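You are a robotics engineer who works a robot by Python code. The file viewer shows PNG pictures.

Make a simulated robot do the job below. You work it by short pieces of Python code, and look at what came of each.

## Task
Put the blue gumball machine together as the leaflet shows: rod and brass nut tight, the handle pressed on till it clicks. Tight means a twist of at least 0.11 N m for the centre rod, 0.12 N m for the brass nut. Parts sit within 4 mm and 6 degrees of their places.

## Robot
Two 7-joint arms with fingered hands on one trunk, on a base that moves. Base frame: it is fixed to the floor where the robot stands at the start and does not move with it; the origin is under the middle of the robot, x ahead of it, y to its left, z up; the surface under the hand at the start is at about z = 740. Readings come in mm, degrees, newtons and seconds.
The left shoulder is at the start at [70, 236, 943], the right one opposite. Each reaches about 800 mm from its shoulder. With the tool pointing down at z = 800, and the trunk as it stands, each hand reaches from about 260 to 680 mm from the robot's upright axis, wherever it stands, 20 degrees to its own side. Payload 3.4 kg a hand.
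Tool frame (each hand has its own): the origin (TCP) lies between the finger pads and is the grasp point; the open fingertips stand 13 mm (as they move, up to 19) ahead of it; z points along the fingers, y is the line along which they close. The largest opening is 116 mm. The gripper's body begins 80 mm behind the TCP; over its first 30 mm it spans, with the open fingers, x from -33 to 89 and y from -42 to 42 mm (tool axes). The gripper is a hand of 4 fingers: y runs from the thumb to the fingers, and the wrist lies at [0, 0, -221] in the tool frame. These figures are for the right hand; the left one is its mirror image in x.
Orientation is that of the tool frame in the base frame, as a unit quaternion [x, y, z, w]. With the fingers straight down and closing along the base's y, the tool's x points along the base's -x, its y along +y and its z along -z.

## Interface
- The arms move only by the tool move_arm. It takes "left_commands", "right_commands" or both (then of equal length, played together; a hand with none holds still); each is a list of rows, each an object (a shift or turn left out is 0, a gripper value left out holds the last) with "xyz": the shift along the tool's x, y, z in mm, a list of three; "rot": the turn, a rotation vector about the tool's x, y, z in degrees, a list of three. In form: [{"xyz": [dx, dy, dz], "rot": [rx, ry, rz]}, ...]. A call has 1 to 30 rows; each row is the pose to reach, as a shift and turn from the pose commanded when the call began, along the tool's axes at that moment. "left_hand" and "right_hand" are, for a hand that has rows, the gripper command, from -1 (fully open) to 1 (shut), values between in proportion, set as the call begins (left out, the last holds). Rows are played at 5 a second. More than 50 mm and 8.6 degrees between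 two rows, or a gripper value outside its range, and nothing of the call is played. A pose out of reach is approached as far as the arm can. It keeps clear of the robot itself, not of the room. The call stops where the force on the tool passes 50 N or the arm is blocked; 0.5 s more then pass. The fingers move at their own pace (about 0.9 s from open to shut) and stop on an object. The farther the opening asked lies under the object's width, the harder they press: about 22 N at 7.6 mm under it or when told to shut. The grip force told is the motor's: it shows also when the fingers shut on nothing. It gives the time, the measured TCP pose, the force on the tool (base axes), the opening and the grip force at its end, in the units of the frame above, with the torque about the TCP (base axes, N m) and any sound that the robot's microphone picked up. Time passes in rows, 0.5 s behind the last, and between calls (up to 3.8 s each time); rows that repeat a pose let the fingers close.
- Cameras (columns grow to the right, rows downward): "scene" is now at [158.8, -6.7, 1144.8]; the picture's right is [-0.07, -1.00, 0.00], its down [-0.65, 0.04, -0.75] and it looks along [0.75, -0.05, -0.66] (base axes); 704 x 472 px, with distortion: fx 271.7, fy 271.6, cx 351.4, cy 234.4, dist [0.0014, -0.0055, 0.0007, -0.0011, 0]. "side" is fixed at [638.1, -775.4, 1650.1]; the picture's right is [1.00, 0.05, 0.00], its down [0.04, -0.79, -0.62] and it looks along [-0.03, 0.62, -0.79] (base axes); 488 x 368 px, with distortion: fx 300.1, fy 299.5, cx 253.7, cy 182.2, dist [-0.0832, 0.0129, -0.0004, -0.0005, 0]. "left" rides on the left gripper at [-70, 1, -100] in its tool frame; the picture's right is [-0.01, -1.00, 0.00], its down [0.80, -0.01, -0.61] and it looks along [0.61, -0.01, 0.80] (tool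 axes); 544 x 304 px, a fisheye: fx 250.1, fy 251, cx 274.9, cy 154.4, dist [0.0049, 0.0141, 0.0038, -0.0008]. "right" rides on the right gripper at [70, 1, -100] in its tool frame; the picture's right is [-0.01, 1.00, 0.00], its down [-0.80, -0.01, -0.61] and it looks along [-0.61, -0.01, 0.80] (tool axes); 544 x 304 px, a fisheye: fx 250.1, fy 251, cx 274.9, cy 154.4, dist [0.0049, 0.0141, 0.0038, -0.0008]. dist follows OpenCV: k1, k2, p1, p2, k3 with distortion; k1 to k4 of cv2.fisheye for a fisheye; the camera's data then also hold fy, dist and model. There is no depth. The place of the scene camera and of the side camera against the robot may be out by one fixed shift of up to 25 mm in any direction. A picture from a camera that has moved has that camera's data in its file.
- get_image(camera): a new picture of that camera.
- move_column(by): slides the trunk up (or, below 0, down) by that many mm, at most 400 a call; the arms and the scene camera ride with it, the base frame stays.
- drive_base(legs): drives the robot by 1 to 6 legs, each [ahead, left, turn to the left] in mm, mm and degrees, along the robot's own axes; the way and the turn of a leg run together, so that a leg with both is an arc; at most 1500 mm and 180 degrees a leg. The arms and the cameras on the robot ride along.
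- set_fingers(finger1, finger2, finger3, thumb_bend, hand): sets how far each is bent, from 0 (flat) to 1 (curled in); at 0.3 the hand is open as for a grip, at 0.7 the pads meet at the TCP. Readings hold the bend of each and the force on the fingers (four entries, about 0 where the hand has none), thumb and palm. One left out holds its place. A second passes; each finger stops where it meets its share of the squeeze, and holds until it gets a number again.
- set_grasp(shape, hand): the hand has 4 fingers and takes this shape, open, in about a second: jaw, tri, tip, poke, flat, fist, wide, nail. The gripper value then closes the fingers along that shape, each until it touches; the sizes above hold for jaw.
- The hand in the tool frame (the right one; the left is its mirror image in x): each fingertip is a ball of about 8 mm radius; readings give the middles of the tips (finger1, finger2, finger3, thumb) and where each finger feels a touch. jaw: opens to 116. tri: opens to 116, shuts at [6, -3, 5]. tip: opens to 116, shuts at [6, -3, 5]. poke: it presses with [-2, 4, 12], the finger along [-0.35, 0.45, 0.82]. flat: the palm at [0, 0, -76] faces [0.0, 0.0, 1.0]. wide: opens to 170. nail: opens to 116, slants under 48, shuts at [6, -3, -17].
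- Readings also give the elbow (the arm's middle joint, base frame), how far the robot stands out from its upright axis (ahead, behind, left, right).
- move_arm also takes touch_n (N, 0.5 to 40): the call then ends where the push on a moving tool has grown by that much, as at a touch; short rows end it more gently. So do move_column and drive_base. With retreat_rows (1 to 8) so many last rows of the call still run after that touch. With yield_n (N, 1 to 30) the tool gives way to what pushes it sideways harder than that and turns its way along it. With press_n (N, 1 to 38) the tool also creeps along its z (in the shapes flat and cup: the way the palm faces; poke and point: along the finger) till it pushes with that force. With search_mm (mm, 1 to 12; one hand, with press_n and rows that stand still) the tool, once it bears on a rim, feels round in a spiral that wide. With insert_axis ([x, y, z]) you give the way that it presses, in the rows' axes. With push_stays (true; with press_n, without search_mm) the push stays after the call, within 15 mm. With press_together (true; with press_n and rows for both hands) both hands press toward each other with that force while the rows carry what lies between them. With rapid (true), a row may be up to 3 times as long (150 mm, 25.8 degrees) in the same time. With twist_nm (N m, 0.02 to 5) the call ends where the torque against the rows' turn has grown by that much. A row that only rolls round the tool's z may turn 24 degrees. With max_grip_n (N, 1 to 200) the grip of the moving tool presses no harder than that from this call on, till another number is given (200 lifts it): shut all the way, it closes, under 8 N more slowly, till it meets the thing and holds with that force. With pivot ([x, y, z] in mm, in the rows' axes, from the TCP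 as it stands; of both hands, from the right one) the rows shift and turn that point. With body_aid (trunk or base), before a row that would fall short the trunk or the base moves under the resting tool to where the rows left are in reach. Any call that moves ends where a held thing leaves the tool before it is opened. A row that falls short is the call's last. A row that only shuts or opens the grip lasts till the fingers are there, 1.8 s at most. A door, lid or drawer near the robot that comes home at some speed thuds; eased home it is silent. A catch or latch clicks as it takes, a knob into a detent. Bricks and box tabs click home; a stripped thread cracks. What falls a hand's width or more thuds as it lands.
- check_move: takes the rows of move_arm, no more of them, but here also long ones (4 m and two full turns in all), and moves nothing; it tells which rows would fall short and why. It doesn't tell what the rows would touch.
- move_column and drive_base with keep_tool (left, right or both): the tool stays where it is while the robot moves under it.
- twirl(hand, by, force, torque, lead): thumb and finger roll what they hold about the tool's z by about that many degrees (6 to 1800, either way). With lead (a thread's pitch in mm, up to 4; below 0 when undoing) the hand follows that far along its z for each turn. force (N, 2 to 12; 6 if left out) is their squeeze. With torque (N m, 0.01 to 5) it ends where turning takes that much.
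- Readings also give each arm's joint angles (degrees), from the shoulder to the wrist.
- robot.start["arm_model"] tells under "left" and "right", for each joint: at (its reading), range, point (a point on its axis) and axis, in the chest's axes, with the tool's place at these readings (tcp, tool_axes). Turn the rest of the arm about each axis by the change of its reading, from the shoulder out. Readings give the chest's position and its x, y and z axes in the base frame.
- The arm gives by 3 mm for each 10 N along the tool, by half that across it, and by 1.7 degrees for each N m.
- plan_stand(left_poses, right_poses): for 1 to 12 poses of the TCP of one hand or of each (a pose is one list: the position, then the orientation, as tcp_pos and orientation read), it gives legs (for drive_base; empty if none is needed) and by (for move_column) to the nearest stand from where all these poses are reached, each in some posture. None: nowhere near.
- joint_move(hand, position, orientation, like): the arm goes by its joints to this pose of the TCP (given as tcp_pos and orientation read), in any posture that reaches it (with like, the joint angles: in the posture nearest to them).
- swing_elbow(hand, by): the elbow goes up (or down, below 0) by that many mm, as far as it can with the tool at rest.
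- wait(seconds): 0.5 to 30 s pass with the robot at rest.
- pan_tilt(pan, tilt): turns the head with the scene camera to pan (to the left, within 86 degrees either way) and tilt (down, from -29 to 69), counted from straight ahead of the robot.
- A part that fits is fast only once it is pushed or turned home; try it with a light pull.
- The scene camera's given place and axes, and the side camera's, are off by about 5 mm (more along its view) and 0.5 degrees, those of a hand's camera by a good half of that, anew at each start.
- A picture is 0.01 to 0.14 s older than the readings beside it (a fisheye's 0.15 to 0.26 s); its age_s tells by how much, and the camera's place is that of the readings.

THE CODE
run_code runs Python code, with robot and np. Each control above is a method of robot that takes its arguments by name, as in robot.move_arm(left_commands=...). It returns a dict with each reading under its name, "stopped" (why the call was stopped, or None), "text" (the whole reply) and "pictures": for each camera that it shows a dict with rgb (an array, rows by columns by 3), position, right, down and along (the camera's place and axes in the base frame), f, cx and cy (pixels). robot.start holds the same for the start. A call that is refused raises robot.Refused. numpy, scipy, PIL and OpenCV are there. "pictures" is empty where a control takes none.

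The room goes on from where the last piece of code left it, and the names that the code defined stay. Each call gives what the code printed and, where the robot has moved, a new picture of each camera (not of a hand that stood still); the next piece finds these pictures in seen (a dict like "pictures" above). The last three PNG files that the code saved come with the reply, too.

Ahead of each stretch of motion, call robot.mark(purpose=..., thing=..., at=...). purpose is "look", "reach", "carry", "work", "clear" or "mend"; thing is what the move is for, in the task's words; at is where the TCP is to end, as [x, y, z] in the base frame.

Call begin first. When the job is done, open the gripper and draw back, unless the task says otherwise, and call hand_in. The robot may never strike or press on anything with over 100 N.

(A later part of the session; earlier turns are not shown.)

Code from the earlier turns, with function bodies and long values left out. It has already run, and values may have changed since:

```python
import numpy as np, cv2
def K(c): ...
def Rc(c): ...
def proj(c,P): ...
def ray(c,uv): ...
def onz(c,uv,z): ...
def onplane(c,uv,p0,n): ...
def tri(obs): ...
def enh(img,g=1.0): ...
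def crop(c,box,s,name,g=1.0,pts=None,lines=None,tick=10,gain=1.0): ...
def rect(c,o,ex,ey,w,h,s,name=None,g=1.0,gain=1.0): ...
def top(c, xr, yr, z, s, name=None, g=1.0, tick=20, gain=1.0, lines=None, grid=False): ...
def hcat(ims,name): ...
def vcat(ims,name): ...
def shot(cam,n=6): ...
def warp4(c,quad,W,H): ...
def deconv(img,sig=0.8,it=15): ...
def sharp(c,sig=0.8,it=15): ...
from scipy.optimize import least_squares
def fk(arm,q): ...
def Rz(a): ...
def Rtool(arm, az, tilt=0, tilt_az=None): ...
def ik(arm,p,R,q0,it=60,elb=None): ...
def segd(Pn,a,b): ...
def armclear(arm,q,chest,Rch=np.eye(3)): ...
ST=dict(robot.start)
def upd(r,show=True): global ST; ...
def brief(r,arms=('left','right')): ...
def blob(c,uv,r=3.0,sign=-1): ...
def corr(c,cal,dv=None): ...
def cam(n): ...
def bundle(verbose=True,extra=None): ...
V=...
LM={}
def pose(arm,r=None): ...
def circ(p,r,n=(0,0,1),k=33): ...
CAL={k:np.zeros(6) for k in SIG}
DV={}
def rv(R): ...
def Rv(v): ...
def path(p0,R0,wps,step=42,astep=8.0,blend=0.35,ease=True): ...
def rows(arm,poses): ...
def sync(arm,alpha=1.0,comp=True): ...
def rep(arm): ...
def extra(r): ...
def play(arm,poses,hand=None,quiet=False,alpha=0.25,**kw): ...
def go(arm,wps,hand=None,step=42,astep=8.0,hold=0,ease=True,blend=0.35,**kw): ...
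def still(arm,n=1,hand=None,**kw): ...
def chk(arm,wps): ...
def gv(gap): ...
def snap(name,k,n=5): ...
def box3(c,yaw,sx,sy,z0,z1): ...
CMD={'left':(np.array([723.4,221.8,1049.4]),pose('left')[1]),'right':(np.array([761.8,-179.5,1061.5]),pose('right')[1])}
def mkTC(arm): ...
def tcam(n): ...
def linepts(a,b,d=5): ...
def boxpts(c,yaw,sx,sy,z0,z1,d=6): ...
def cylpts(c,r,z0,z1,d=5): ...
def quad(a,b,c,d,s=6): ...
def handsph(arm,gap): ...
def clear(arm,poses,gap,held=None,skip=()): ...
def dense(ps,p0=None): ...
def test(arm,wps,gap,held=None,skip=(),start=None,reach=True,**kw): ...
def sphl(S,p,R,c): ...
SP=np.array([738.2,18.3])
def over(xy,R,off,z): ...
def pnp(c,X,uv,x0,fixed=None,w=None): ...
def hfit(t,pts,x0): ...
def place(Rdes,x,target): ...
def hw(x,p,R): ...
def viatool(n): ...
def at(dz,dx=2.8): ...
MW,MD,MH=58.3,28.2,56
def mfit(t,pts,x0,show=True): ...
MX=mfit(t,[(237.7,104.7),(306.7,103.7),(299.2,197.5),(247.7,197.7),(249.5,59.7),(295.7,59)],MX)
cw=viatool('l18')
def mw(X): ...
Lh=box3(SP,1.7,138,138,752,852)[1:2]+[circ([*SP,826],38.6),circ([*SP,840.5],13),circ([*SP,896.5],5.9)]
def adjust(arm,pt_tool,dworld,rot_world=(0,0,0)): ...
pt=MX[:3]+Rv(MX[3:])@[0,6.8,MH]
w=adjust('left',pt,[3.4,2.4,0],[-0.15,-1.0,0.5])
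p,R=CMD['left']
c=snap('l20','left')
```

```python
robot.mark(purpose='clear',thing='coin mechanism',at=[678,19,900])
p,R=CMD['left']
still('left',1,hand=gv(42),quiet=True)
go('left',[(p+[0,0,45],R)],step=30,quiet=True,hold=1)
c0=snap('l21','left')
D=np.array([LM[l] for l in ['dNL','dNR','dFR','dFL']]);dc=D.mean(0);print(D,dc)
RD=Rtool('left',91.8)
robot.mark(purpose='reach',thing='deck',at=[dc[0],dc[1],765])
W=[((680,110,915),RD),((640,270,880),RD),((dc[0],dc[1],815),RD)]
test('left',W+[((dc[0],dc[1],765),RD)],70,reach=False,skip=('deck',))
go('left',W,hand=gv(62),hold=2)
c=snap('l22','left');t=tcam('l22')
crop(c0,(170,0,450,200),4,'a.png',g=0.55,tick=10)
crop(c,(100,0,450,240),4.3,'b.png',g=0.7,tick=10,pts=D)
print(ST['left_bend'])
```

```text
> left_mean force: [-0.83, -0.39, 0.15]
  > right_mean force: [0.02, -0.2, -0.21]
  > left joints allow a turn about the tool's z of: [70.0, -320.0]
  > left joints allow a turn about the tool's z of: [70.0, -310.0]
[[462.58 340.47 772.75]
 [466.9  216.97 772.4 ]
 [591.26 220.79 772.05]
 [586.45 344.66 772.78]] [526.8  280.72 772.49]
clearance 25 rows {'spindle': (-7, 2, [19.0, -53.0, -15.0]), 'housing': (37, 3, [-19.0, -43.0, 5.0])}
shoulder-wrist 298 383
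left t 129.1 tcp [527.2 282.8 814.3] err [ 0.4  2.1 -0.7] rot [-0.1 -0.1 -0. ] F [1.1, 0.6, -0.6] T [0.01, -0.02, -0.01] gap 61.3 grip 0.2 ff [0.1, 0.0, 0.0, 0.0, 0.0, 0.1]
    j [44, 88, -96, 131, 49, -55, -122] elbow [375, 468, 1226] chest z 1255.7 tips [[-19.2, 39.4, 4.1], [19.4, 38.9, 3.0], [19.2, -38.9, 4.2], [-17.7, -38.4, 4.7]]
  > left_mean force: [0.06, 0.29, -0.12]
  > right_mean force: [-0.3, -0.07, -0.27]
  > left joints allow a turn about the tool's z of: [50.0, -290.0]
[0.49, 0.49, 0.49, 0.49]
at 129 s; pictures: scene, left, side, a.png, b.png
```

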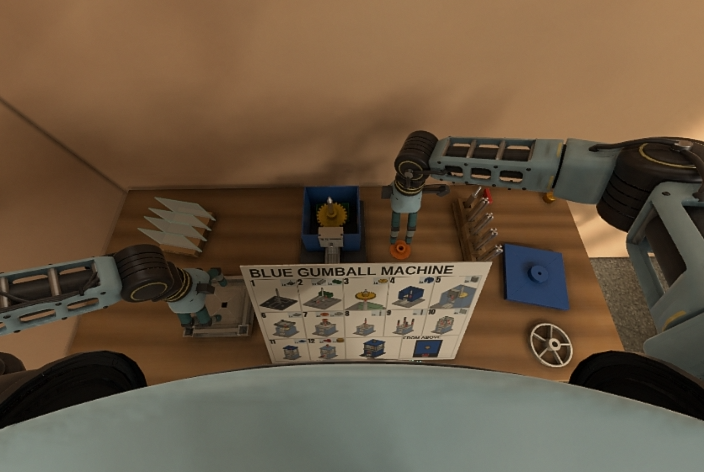

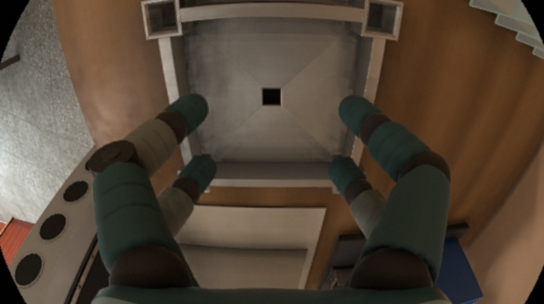

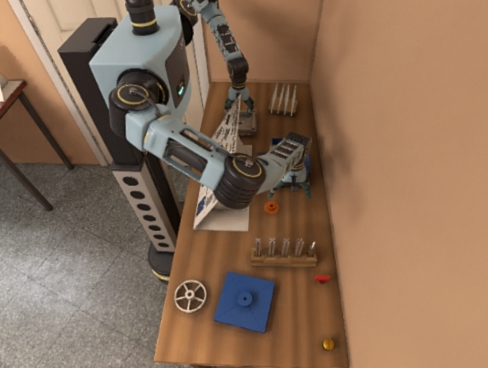

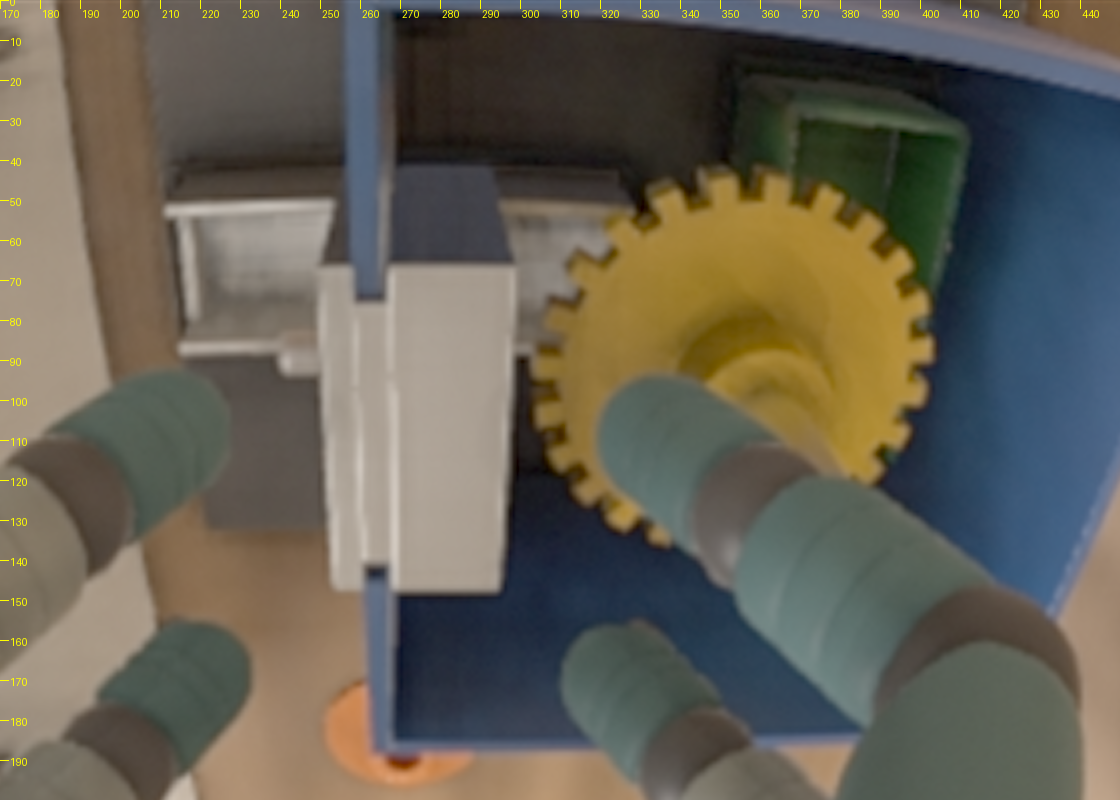

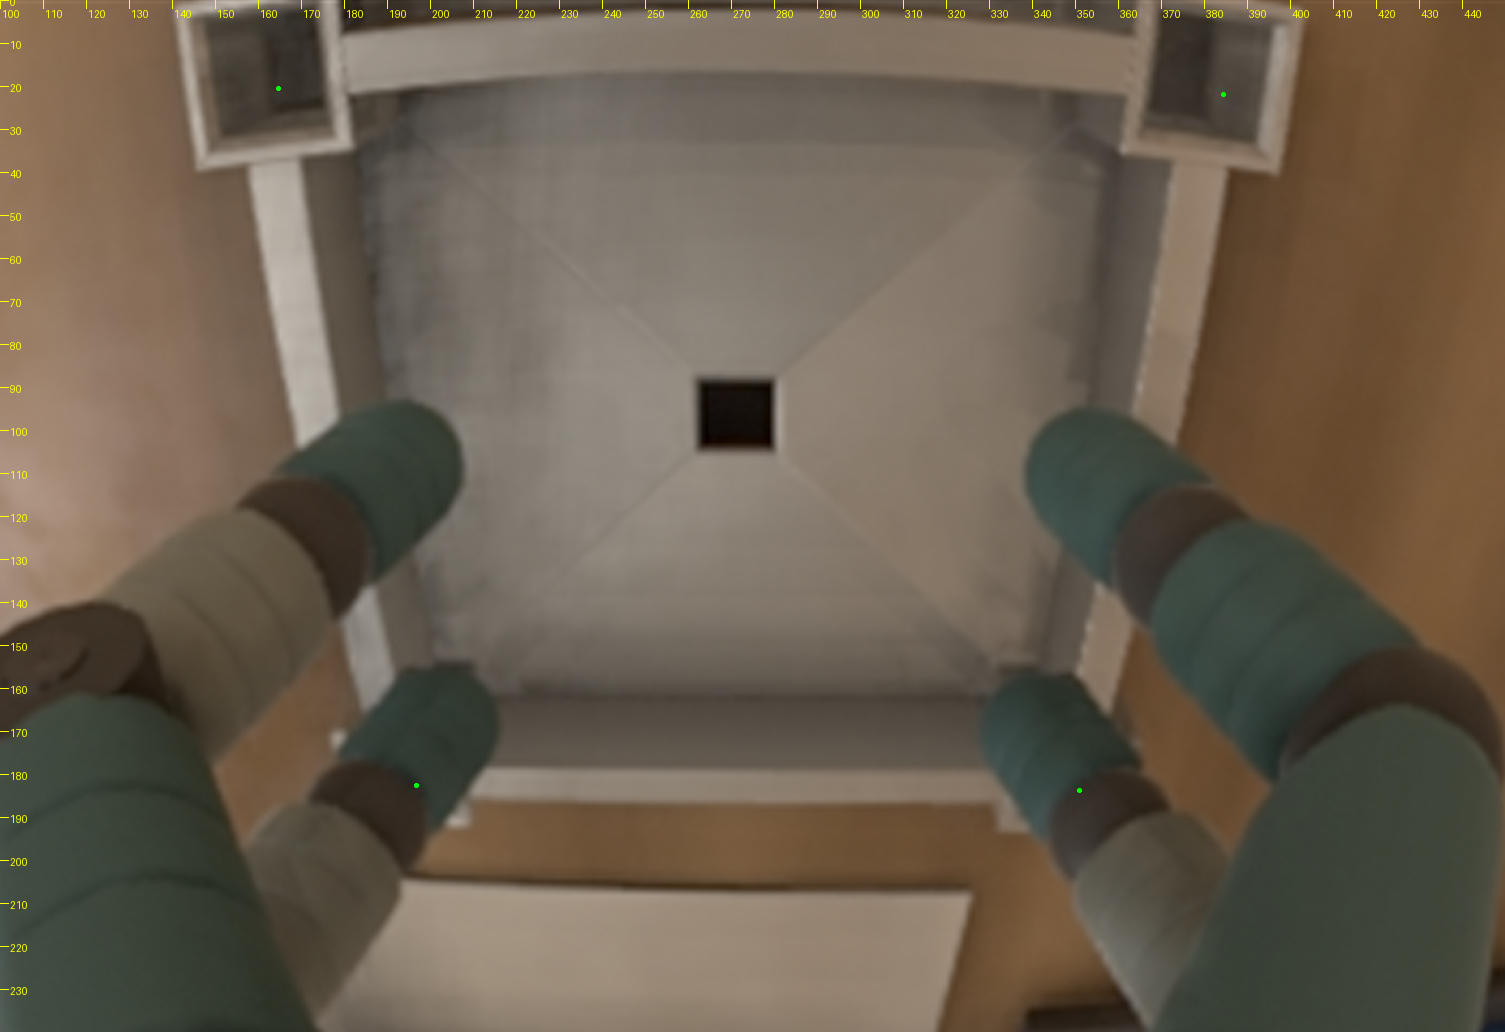

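```python
cs=snap('s9','scene');cr=snap('r33','right')
def shift(a,b,box):
    x0,y0,x1,y1=box;A=np.float32(a['rgb'][y0:y1,x0:x1].mean(2));B_=np.float32(b['rgb'][y0:y1,x0:x1].mean(2))
    w=np.eye(2,3,dtype=np.float32);cv2.findTransformECC(A,B_,w,cv2.MOTION_TRANSLATION,(3,100,1e-6),None,1);return w[:,2].round(2)
print('scene: housing',shift(cam('s7'),cs,(298,182,366,224)),'lid',shift(cam('s7'),cs,(500,240,575,315)))
print('right: plate',shift(cam('r32'),cr,(178,155,345,200)),'orange',shift(cam('r32'),cr,(305,30,382,102)))
zt=814.5-772.5
print('sockets near',onz(t,[(145.5,39),(182,34.5),(360.5,35.5),(397.5,40.5),(151,32),(176,29),(366,30),(392,33)],zt))
print('far sockets',onz(t,[(209.5,192),(332,193)],zt))
for dz in(0,2,4):print('ring',dz,onz(t,[(158,40),(170,38),(373,39),(385.5,41),(271,3.5),(271,16.5),(271,178.5),(271,186.3)],zt+dz)[:,:2].round(1).tolist())
for zf in(750,752,754):print('floor',zf,onz(t,[(262,87.7),(280.3,88),(280,104.5),(262.3,104.3),(271,161.5),(271,33)],814.5-zf)[:,:2].round(1).tolist())
```

```text
scene: housing [-0.21 -0.48] lid [ 0.66 -0.2 ]
right: plate [-0.4  -1.23] orange [-0.48 -1.51]
sockets near [[-49.61  76.06  42.  ]
 [-49.6   52.21  42.  ]
 [-49.85 -48.56  42.  ]
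 [-49.96 -72.2   42.  ]
 [-53.36  71.64  42.  ]
 [-53.21  55.5   42.  ]
 [-53.44 -51.41  42.  ]
 [-53.91 -67.78  42.  ]]
far sockets [[ 74.65  52.03  42.  ]
 [ 74.03 -48.82  42.  ]]
ring 0 [[-48.0, 67.8], [-48.3, 59.9], [-48.7, -56.4], [-48.5, -64.5], [-64.6, 1.8], [-57.4, 1.8], [58.0, 1.3], [66.4, 1.2]]
ring 2 [[-47.6, 68.8], [-47.9, 60.8], [-48.4, -57.2], [-48.2, -65.4], [-64.5, 1.9], [-57.2, 1.8], [59.9, 1.3], [68.4, 1.3]]
ring 4 [[-47.3, 69.8], [-47.6, 61.6], [-48.0, -58.0], [-47.9, -66.3], [-64.4, 1.9], [-57.0, 1.8], [61.8, 1.3], [70.4, 1.3]]
floor 750 [[-5.8, 8.1], [-5.7, -4.6], [7.1, -4.7], [7.1, 8.0], [59.7, 1.6], [-44.2, 2.1]]
floor 752 [[-6.6, 8.0], [-6.5, -4.6], [6.1, -4.6], [6.1, 7.9], [58.0, 1.6], [-44.5, 2.0]]
floor 754 [[-7.4, 7.9], [-7.3, -4.5], [5.2, -4.6], [5.2, 7.8], [56.4, 1.5], [-44.9, 2.0]]
at 129 s; pictures: none, as the robot has not moved
```

```python
p=CMD['left'][0]+RD@[0.3,1.2,0]
go('left',[((p[0],p[1],776),RD)],step=22,quiet=True)
go('left',[((p[0],p[1],762),RD)],step=3,ease=False,touch_n=3)
p=CMD['left'][0]
r=robot.set_fingers(finger1=0.385,finger2=0.385,finger3=0.385,thumb_bend=0.385,hand='left');upd(r,False);rep('left');extra(r);print(ST['left_bend'])
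c=snap('l23','left')
crop(c,(60,0,490,260),3,'a.png',g=0.7,tick=20)
```

```text
> left joints allow a turn about the tool's z of: [50.0, -290.0]
left t 132.0 tcp [526.  282.  766.1] err [0.3 1.1 4.1] rot [-0.1  0.1 -0.2] F [-0.1, 0.8, -0.5] T [0.04, 0.01, 0.02] gap 61.3 grip 0.0 ff [0.0, 0.0, 0.0, 0.0, 0.0, 0.0]
    j [40, 80, -98, 122, 44, -50, -119] elbow [397, 462, 1199] chest z 1255.7 tips [[-19.2, 39.4, 4.1], [19.4, 38.9, 3.0], [19.2, -38.9, 4.2], [-17.7, -38.4, 4.7]]
STOPPED: stopped in row 5 (left hand): the force on the tool changed by as much as was asked; the commanded pose now lies on the row's line, as far along as the tool got
  > left joints allow a turn about the tool's z of: [50.0, -290.0]
left t 133.3 tcp [526.5 282.9 766.2] err [0.5 0.9 0.1] rot [-0.2  0.2  0. ] F [-1.6, -0.6, 0.5] T [-0.01, 0.07, 0.0] gap 82.7 grip 9.3 ff [4.3, 4.0, 0.0, 0.0, 10.1, 0.1]
    j [40, 80, -98, 122, 45, -50, -119] elbow [397, 462, 1199] chest z 1255.7 tips [[-18.6, 45.5, 5.7], [19.7, 44.9, 3.7], [19.4, -50.3, 3.8], [-19.0, -51.5, 5.2]]
  > left_mean force: [-1.29, -0.04, 0.22]
  > left_touch: [[-19.5, 55.3, -8.0], [19.0, 55.5, -8.0], -, [-19.4, -60.3, -9.4]]
  > right_mean force: [0.08, -0.02, -0.18]
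[0.44, 0.44, 0.41, 0.38]
at 133 s; pictures: scene, left, side, a.png
```

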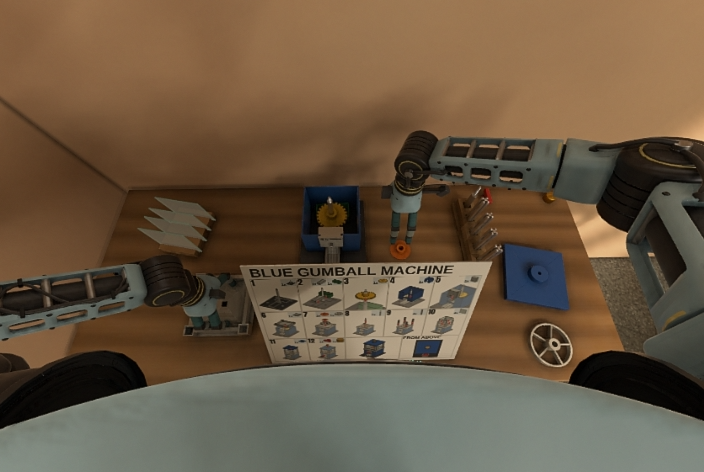

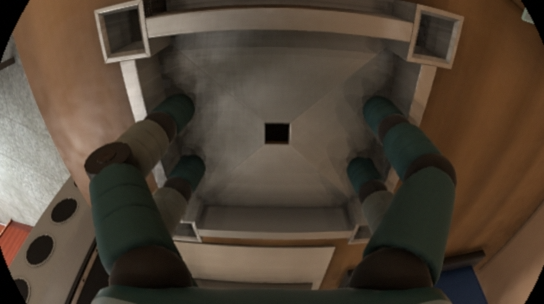

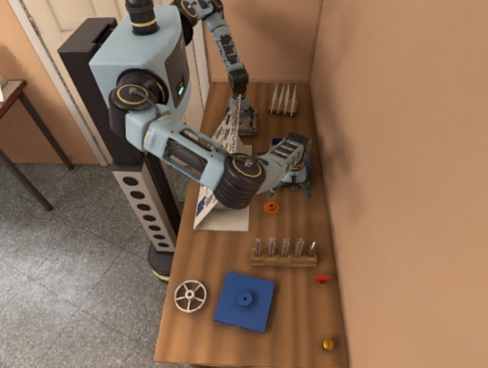

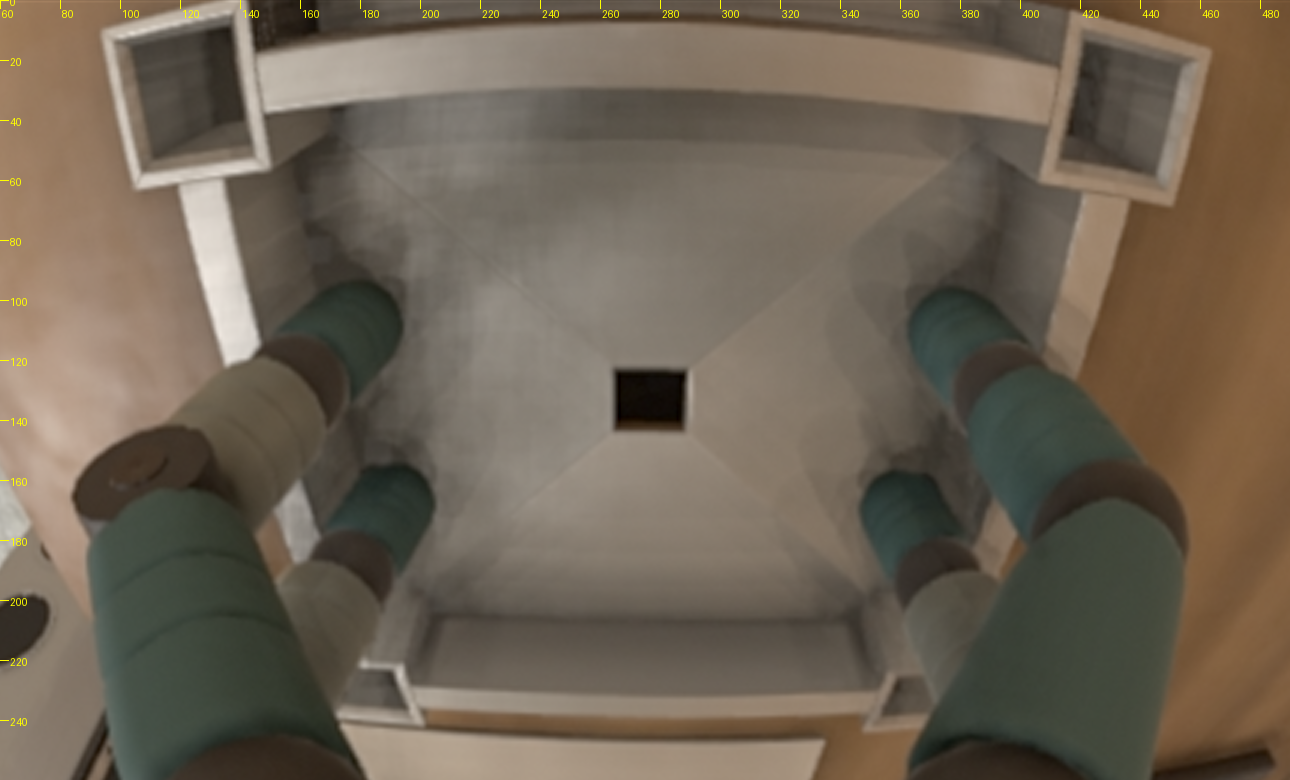

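```python
still('left',1,max_grip_n=20,quiet=True)
r=robot.set_fingers(finger1=0.36,finger2=0.36,finger3=0.335,hand='left');upd(r,False);rep('left');extra(r);print(ST['left_bend'])
```

```text
> left_mean force: [-1.3, -0.29, 0.67]
  > left_touch: [[-18.8, 55.2, -8.1], [19.0, 56.0, -8.0], [19.5, -60.7, -8.1], [-19.3, -59.4, -8.9]]
  > right_mean force: [0.21, 0.02, 0.27]
  > left joints allow a turn about the tool's z of: [50.0, -290.0]
left t 134.9 tcp [528.9 281.5 767.2] err [ 2.7 -0.7  1.1] rot [-0.1 -0.4  0.2] F [2.6, -0.8, 2.4] T [-0.04, -0.11, 0.0] gap 82.7 grip 14.4 ff [7.2, 7.2, 10.4, 0.0, 3.5, 0.0]
    j [40, 81, -98, 122, 44, -50, -119] elbow [394, 465, 1198] chest z 1255.7 tips [[-18.7, 49.5, 5.4], [18.9, 49.6, 5.1], [19.2, -48.5, 7.2], [-19.4, -48.1, 6.6]]
  > left_mean force: [1.32, -0.12, 1.93]
  > left_touch: [[-18.7, 58.8, -8.5], [18.4, 58.0, -7.9], [17.4, -56.8, -2.6], [-18.7, -57.4, -7.2]]
  > right_mean force: [-0.05, -0.18, 0.14]
[0.41, 0.41, 0.41, 0.4]
at 135 s; pictures: scene, side
```

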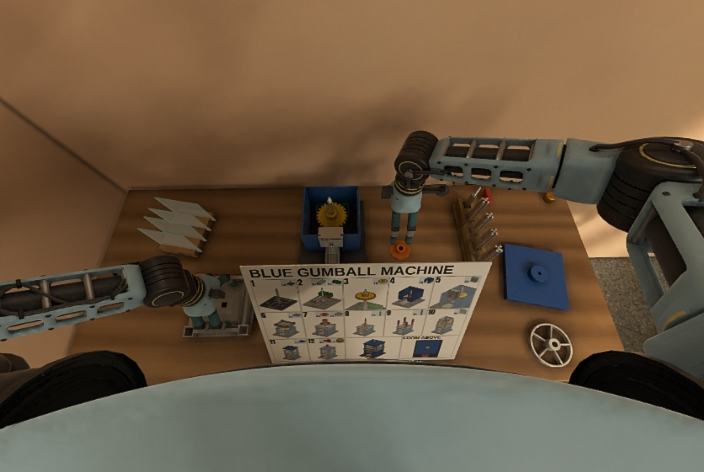

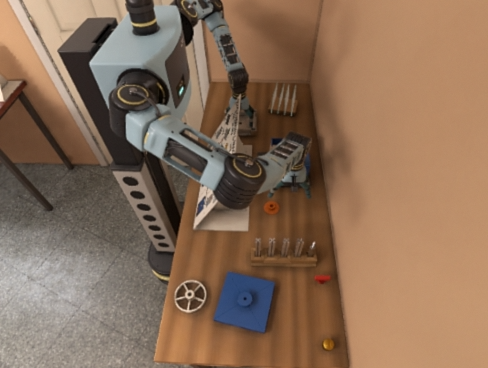

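```python
r=robot.set_fingers(thumb_bend=0.355,hand='left');upd(r,False);rep('left');extra(r);print(ST['left_bend'])
c1=snap('l24','left')
robot.mark(purpose='carry',thing='deck',at=[738,18,872])
p=CMD['left'][0]
go('left',[(p+[0,0,16],RD)],step=5,hold=2)
c2=snap('l25','left')
vcat([crop(x,(60,0,490,260),2.6,None,g=0.7,tick=20) for x in (c1,c2)],'a.png')
```

```text
left t 135.9 tcp [525.  281.1 767.7] err [-1.2 -1.1  1.6] rot [0.  0.1 0.2] F [-0.9, 0.0, 5.2] T [-0.09, 0.2, 0.06] gap 84.0 grip 22.1 ff [10.3, 10.6, 6.4, 0.1, 17.4, 0.0]
    j [40, 81, -98, 122, 45, -51, -119] elbow [397, 460, 1200] chest z 1254.9 tips [[-19.8, 46.5, 6.0], [19.2, 45.6, 5.9], [18.6, -52.3, 7.5], [-19.3, -52.0, 7.2]]
  > left_mean force: [0.52, -0.21, 3.86]
  > left_touch: [[-19.2, 56.2, -6.9], [18.4, 56.1, -7.1], [18.5, -59.0, 3.3], [-19.3, -59.5, -1.0]]
  > right_mean force: [-0.02, 0.26, -0.27]
[0.43, 0.43, 0.39, 0.35]
left t 138.1 tcp [526.5 280.8 781.2] err [ 0.3 -1.4 -0.9] rot [-0.1  0.1 -0.2] F [-0.4, 0.8, -5.0] T [-0.01, 0.04, 0.03] gap 84.1 grip 19.6 ff [9.7, 9.2, 4.7, 0.1, 15.8, 0.0]
    j [41, 83, -97, 125, 45, -52, -119] elbow [390, 464, 1206] chest z 1255.9 tips [[-19.0, 45.3, 5.8], [19.0, 44.8, 6.1], [19.4, -54.2, 7.1], [-18.8, -54.3, 6.9]]
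  > left_mean force: [0.01, 0.07, -4.68]
  > left_touch: [[-19.0, 55.2, -6.0], [18.9, 55.9, -5.7], [19.2, -60.0, 2.8], [-19.0, -61.8, -1.1]]
  > right_mean force: [-0.05, 0.03, -0.05]
  > left joints allow a turn about the tool's z of: [50.0, -290.0]
at 138 s; pictures: scene, left, side, a.png
```

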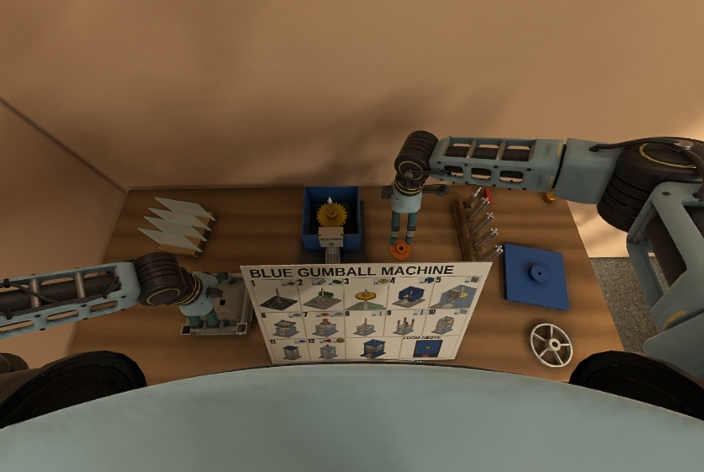

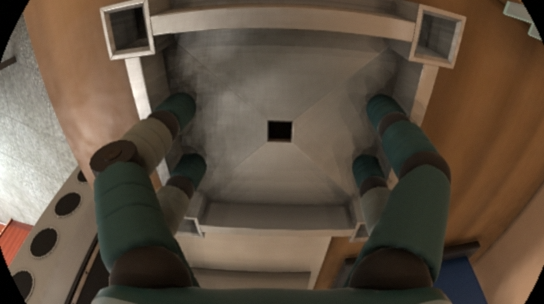

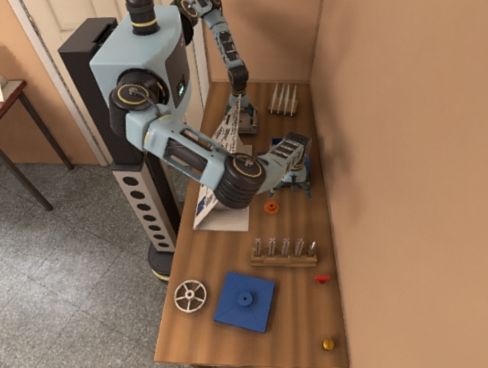

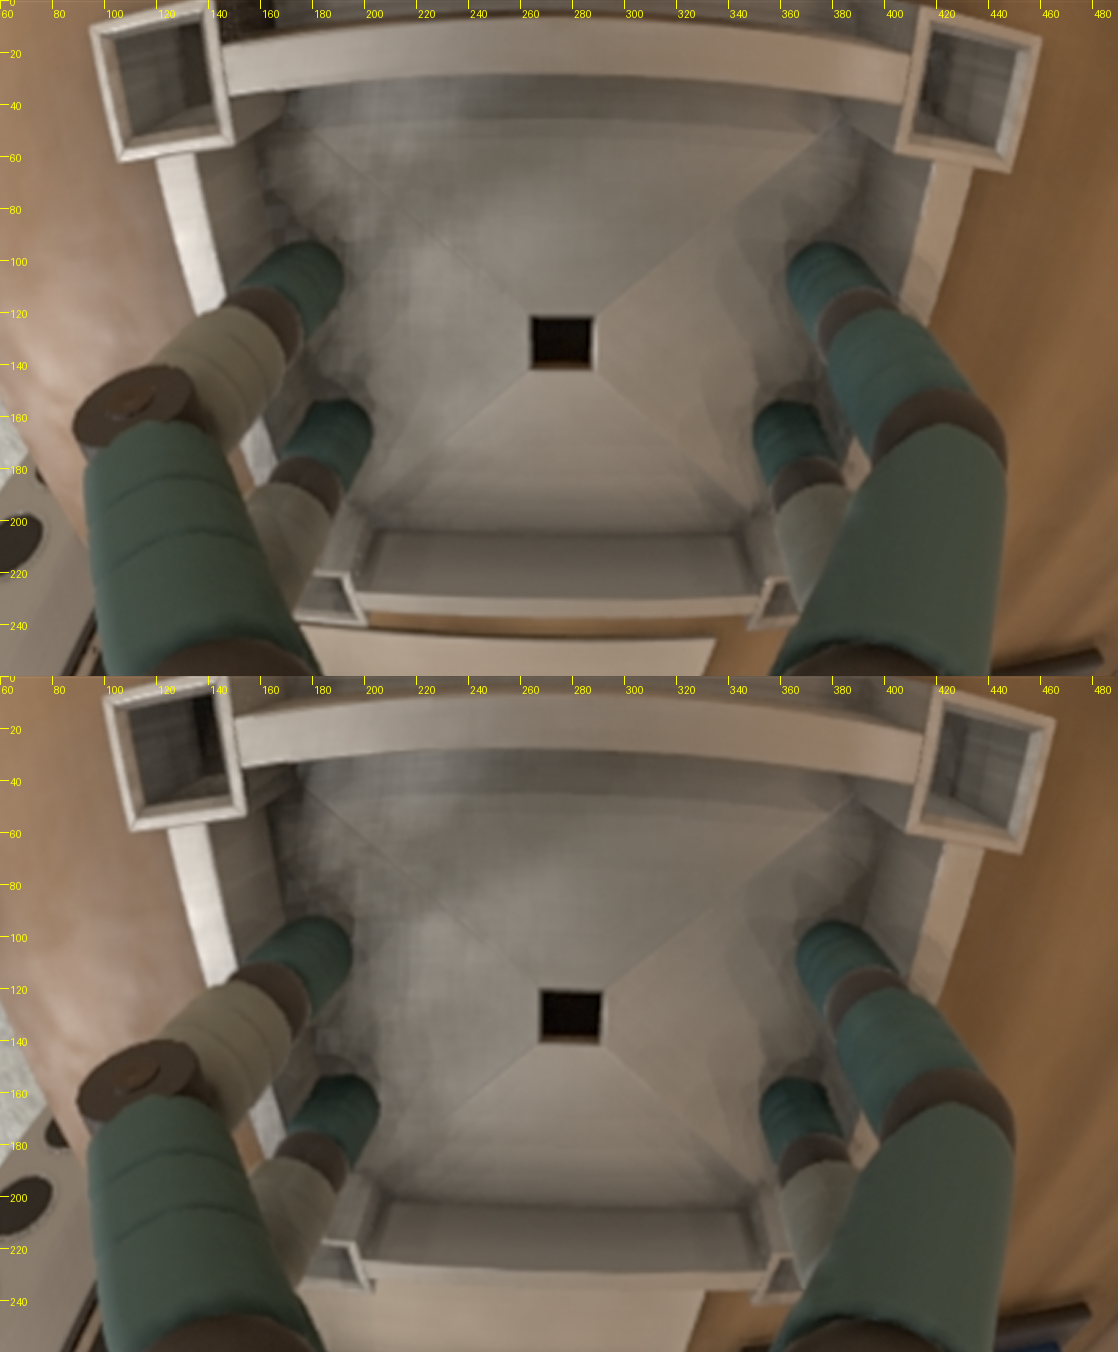

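```python
open('edge.py','w').write('''
from scipy.ndimage import map_coordinates
def edgefit(c,edges,x0,rng=(4,2.5,1.5,1.5),prior=None,d=3.0,minc=2.0,show=True):
    img=cv2.GaussianBlur(np.float32(c['rgb']),(0,0),0.6);img=np.sqrt(np.maximum(img,0)*255)
    X=[];Tn=[]
    for e in edges:
        e=np.array(e,float)
        for a,b in zip(e[:-1],e[1:]):
            n=max(int(np.linalg.norm(b-a)/d),1)
            for u in (np.arange(n)+.5)/n: X.append(a+(b-a)*u);Tn.append((b-a)/np.linalg.norm(b-a))
    X=np.array(X);Tn=np.array(Tn);x=np.array(x0,float);H,W=img.shape[:2]
    tr=lambda x,X:X@Rv(x[3:6]).T+x[:3]
    for r in rng:
        u=proj(c,tr(x,X));tt=proj(c,tr(x,X+Tn*.5))-u;tt/=np.linalg.norm(tt,axis=1)[:,None]+1e-9;nn=np.c_[-tt[:,1],tt[:,0]]
        s=np.arange(-r-.5,r+.51,.25);pr=0
        for o in(-1,0,1):
            q=u[:,None]+nn[:,None]*s[None,:,None]+tt[:,None]*o
            pr=pr+np.stack([map_coordinates(img[...,k],[q[...,1],q[...,0]],order=3 if False else 1,mode='nearest') for k in range(3)],-1)/3
        g=np.linalg.norm(pr[:,4:]-pr[:,:-4],axis=2);sc=s[2:-2];j=g.argmax(1);gm=g.max(1)
        w=np.clip(g-0.7*gm[:,None],0,None)*(np.abs(sc[None]-sc[j][:,None])<1.6);off=(w*sc).sum(1)/(w.sum(1)+1e-9)
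        ok=(gm>minc)&(j>0)&(j<len(sc)-1)&(u[:,0]>2)&(u[:,0]<W-3)&(u[:,1]>2)&(u[:,1]<H-3)
        tg=u+nn*off[:,None]
        def f(y):
            e=((proj(c,tr(y,X[ok]))-tg[ok])*nn[ok]).sum(1)
            return e if prior is None else np.r_[e,(y-np.array(x0))/np.array(prior)]
        so=least_squares(f,x,loss='cauchy',f_scale=0.6);x=so.x
    e=so.fun[:ok.sum()]
    if show:print('fit',x.round(2),'n',ok.sum(),'/',len(X),'med err',np.median(np.abs(e)).round(2))
    return x
def xf(x,edges): return [np.array(e,float)@Rv(x[3:6]).T+x[:3] for e in edges]
def sq(cx,cy,h,z): return [(cx-h,cy-h,z),(cx+h,cy-h,z),(cx+h,cy+h,z),(cx-h,cy+h,z),(cx-h,cy-h,z)]
''')
exec(open('edge.py').read())
DE=[sq(sx*62,sy*62,12,0) for sx in(-1,) for sy in(-1,1)]+[sq(0,0,6.35,21.3)]+[[(x,-48,1),(x,48,1)] for x in(-65.7,-58,58,66)]+[[(-48,y,1),(-25,y,1)] for y in(-66,-58,58,66)]+[[(50,s*50,0),(74,s*50,0)] for s in(-1,1)]
DX=edgefit(tcam('l24'),DE,[0,-2,-5,0,0,0]);DX=edgefit(tcam('l25'),DE,DX+[0,-1.5,0.7,0,0,0.7])
p=CMD['left'][0]
go('left',[((690,250,800),RD)],step=22,hold=2)
c3=snap('l26','left');t=tcam('l26');DX=edgefit(t,DE,DX,rng=(6,4,2.5,1.5,1.5))
crop(t,(60,0,490,260),3,'a.png',g=0.7,tick=20,lines=xf(DX,DE))
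```

```text
fit [-0.37 -1.49 -6.98  0.06  0.29 -0.06] n 223 / 252 med err 0.26
fit [-0.41 -2.89 -6.35  1.24 -0.27  0.14] n 224 / 252 med err 0.29
left t 140.5 tcp [690.  249.6 799.2] err [ 0.  -0.4 -0.8] rot [ 0.2 -0.1 -0.2] F [-0.5, -0.1, -4.6] T [0.0, 0.06, 0.02] gap 84.4 grip 18.8 ff [9.8, 8.8, 4.5, 0.0, 15.3, 0.0]
    j [52, 61, -86, 101, 64, -65, -133] elbow [479, 420, 1157] chest z 1256.0 tips [[-19.0, 45.3, 5.8], [19.0, 44.8, 6.1], [19.4, -54.2, 7.1], [-18.8, -53.8, 5.8]]
  > left_mean force: [0.61, 0.34, -4.67]
  > left_touch: [[-18.5, 53.8, -5.0], [18.9, 55.2, -3.3], [19.5, -60.7, -1.4], [-19.2, -61.7, -3.8]]
  > right_mean force: [0.09, 0.48, 0.04]
  > left joints allow a turn about the tool's z of: [40.0, -310.0]
fit [-0.65 -3.4  -5.55  2.01 -0.55  0.49] n 226 / 252 med err 0.34
at 141 s; pictures: scene, left, side, a.png
```

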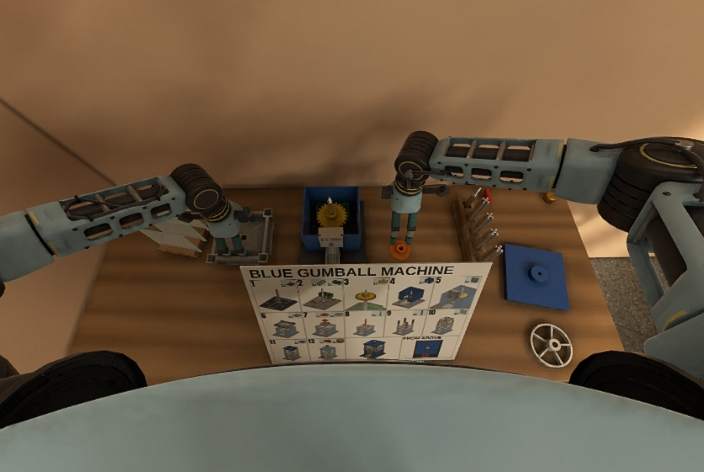

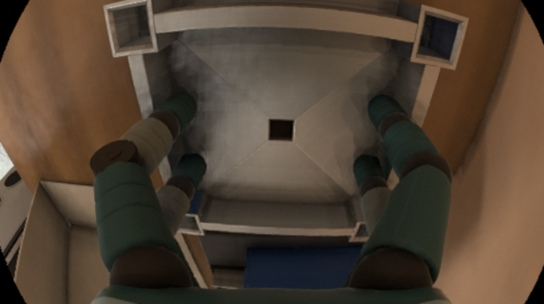

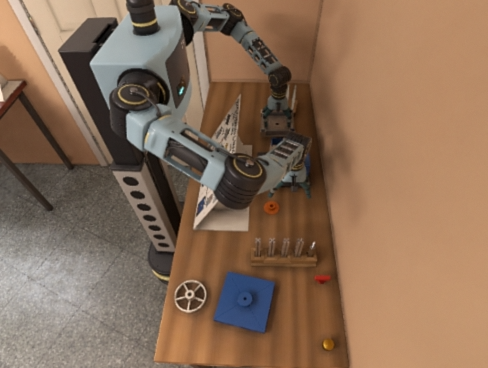

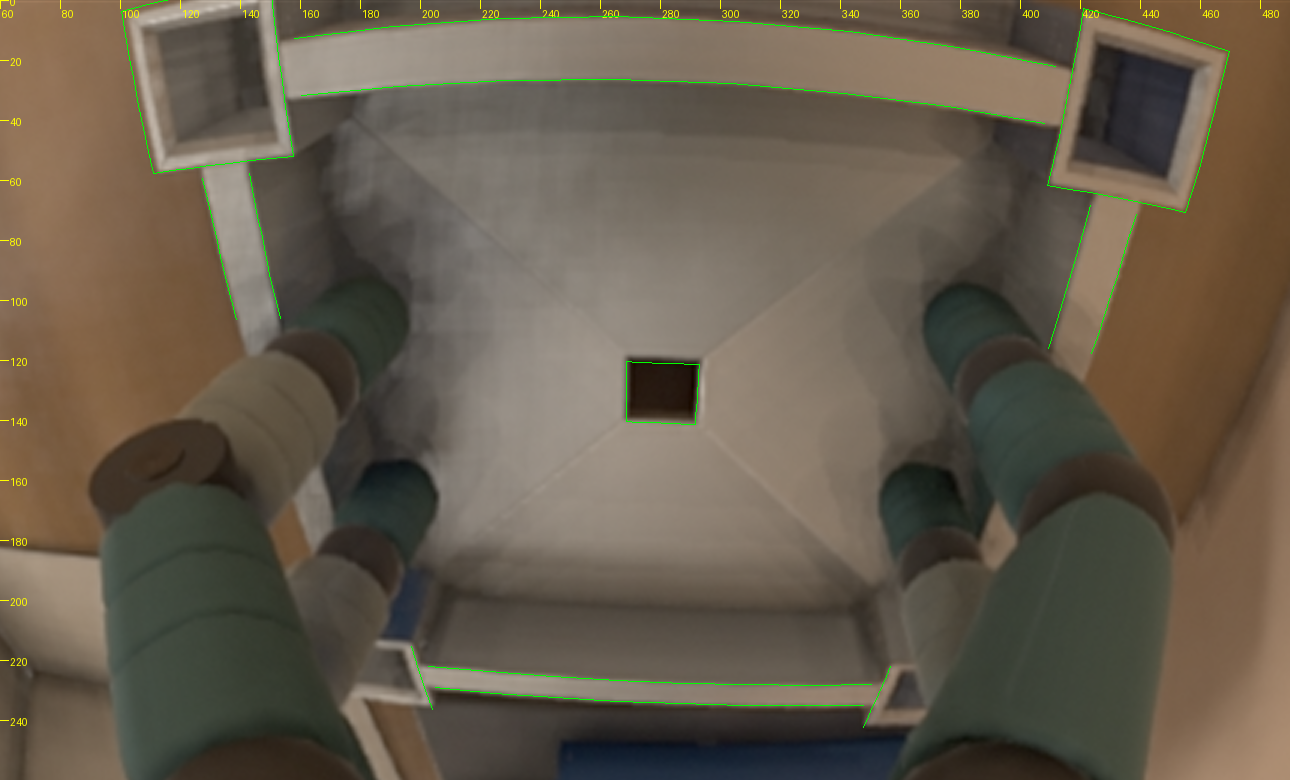

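```python
RDd=Rtool('left',91.7)
DXp=DX+[0,-0.5,1,0.8,-0.3,0.2]
wp=place(RDd,DXp,[739,19.5,951]);print(wp[0])
W=[((705,235,935),RD),((735,120,958),wp[1]),(wp[0]+[0,8,10],wp[1]),wp]
held=boxpts((0,-3),0,148,148,-5,30)
test('left',W,84,held,reach=False,step=28,skip=('deck',))
```

```text
[734.91  18.61 946.66]
clearance 31 rows {'spindle': (5, 30, 'held'), 'right': (38, 30, 'held')}
shoulder-wrist 372 440
at 141 s; pictures: none, as the robot has not moved
```

```python
go('left',W,step=28,hold=2)
c3=snap('l27','left');t=tcam('l27');DX=edgefit(t,DE,DXp,rng=(6,4,2.5,1.5,1.5))
cs=snap('s10','scene');cd=snap('d2','side')
p,R=pose('left');print('hole',R@(DX[:3]+Rv(DX[3:])@[0,0,26])+p,'tilt',rv(R@Rv(DX[3:])@RDd.T))
hcat([crop(t,(60,0,490,260),2.4,None,g=0.7,tick=20,lines=xf(DX,DE)),crop(cs,(280,150,385,260),6,None,g=0.6,lines=[l@R.T+p for l in xf(DX,[sq(sx*62,sy*62,12,0) for sx in(-1,1) for sy in(-1,1)])])],'a.png')
```

```text
left t 144.7 tcp [738.6  18.1 946. ] err [ 3.7 -0.5 -0.7] rot [-0.2  0.   0.1] F [-0.3, 0.4, -4.7] T [-0.01, 0.02, 0.01] gap 84.5 grip 19.0 ff [9.8, 8.7, 4.3, 0.0, 15.1, 0.0]
    j [70, 25, -82, 93, 75, -91, -111] elbow [597, 291, 1172] chest z 1256.3 tips [[-19.0, 45.3, 5.8], [19.0, 44.8, 6.1], [19.4, -54.2, 7.1], [-19.3, -55.0, 5.3]]
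  > left_mean force: [0.14, 0.08, -4.82]
  > left_touch: [[-19.3, 53.7, -4.0], [18.2, 53.5, -2.7], [19.4, -62.1, -2.0], [-19.3, -61.2, -4.7]]
  > right_mean force: [0.06, 0.01, -0.18]
  > left joints allow a turn about the tool's z of: [60.0, -300.0]
fit [-0.64 -3.58 -5.18  2.23 -0.69  0.67] n 232 / 252 med err 0.3
hole [742.12  18.84 924.98] tilt [-0.34  0.62  0.15]
at 145 s; pictures: scene, left, side, a.png
```

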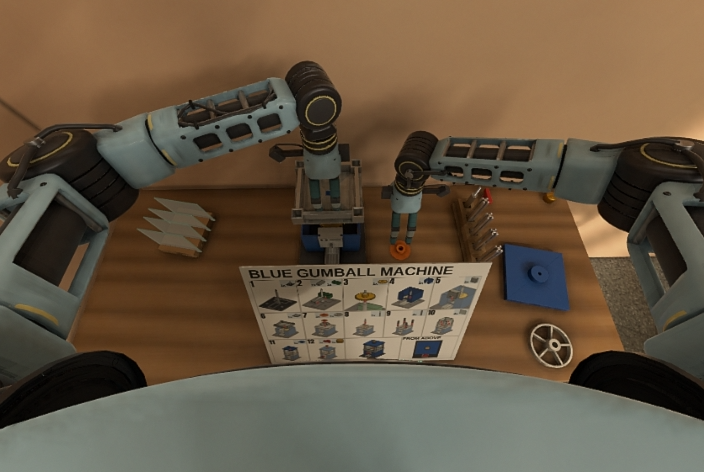

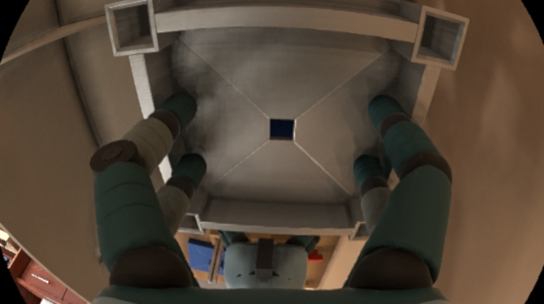

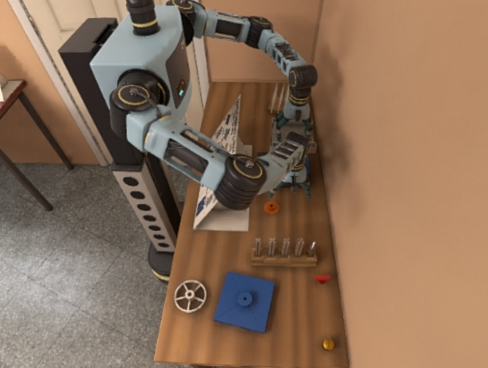

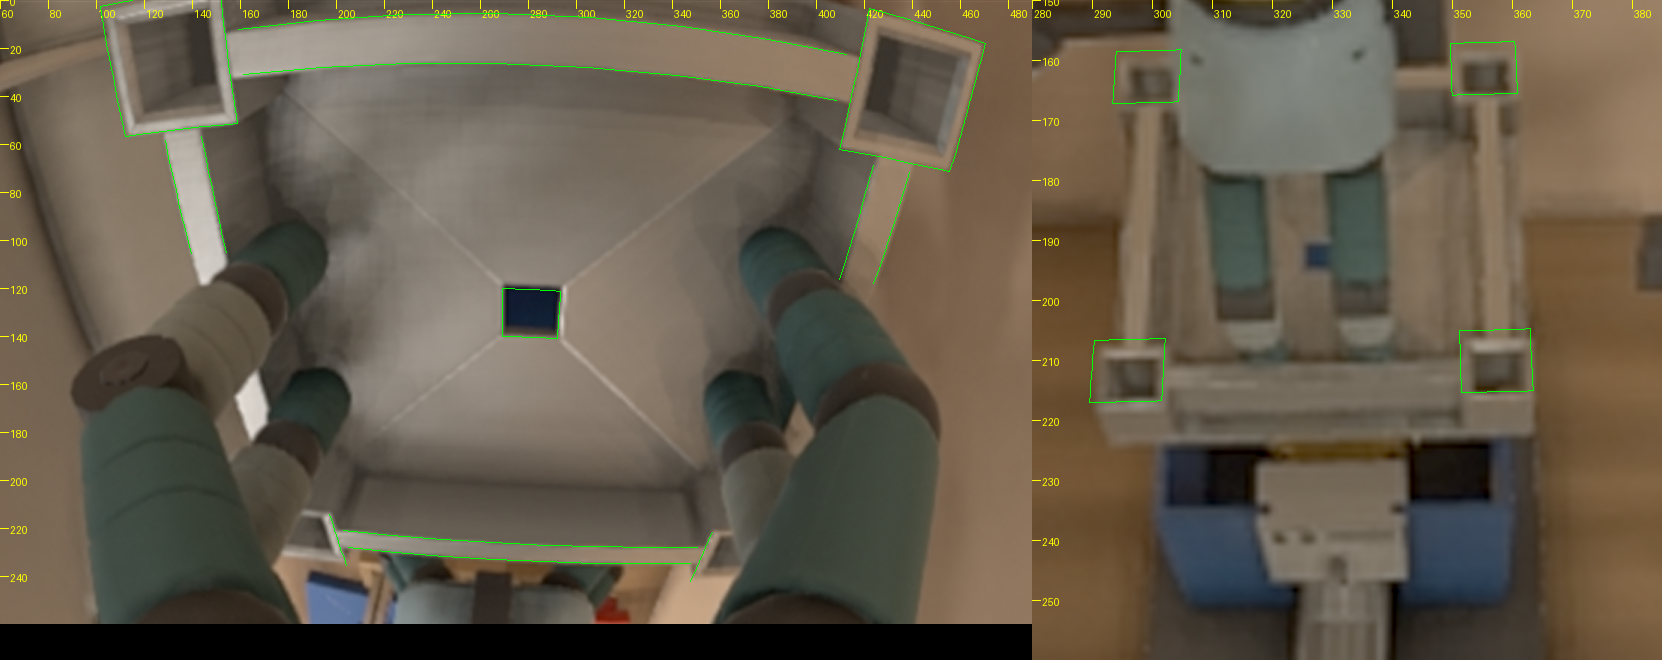

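```python
def reg(n,ls=('org','lid','wh'),sig=(1.5,0.15),extra_=()):
    DV.pop(n,None);c=cam(n);X=[LM[l] for l in ls];uv=[blob(c,proj(c,LM[l])[0],2.6) for l in ls]
    for a,b in extra_:X.append(a);uv.append(b)
    k=V[n][0];sh=CAL['shift'][:3]*(k in('scene','side'))
    f=lambda d:np.r_[((proj(corr(V[n][1],CAL[k],d,sh),X)-uv)/0.2).ravel(),d/np.repeat(sig,3)]
    s=least_squares(f,np.zeros(6),loss='soft_l1');DV[n]=s.x;print(n,'reg',s.x.round(2),(s.fun[:-6]*0.2).round(1));return cam(n)
cs=reg('s10');c9=reg('s9')
Rw=R@Rv(DX[3:]);pw=R@DX[:3]+p
Ew=[np.array(e,float)@Rw.T for e in [sq(sx*62,sy*62,12,0) for sx in(-1,1) for sy in(-1,1)]+[[(x,-48,1),(x,48,1)] for x in(-66,-58,58,66)]]
x=edgefit(cs,Ew,[*pw,0,0,0],rng=(2.5,1.5,1),prior=[10,10,0.3,0.1,0.1,0.1],d=4);print(pw)
print('tip in s9',onz(c9,[(329.0,197.0)],909.5),proj(c9,[*SP,909.5]),proj(c9,[*SP,826]))
Eg=[circ((0,0,0),13,k=13)]
print(V['l27'][1]['position'],viatool('l27')['position'],cam('l27')['position'])
hcat([crop(c9,(295,180,365,255),8,None,g=0.6,lines=[circ([*SP,909.5],3),circ([*SP,826],38.6)]+box3(SP,1.7,138,138,752,852)[1:2]),crop(cs,(280,150,375,225),8,None,g=0.6,lines=xf(x,Ew))],'a.png')
```

```text
s10 reg [ 0.13  0.01  0.58 -0.04 -0.04 -0.01] [-0. -0.  0.  0. -0.  0.]
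s9 reg [ 0.23 -0.06  0.67 -0.04 -0.03 -0.01] [ 0.  -0.1 -0.1 -0.   0.   0.1]
fit [743.48  17.75 950.93  -0.     0.     0.01] n 129 / 176 med err 0.17
[742.4   18.99 950.98]
tip in s9 [[739.61  18.29 909.5 ]] [[328.97 197.53]] [[331.39 215.09]]
[ 738.6   90.2 1043.1] [ 740.73   92.36 1042.37] [ 739.74   92.63 1041.09]
at 145 s; pictures: a.png
```

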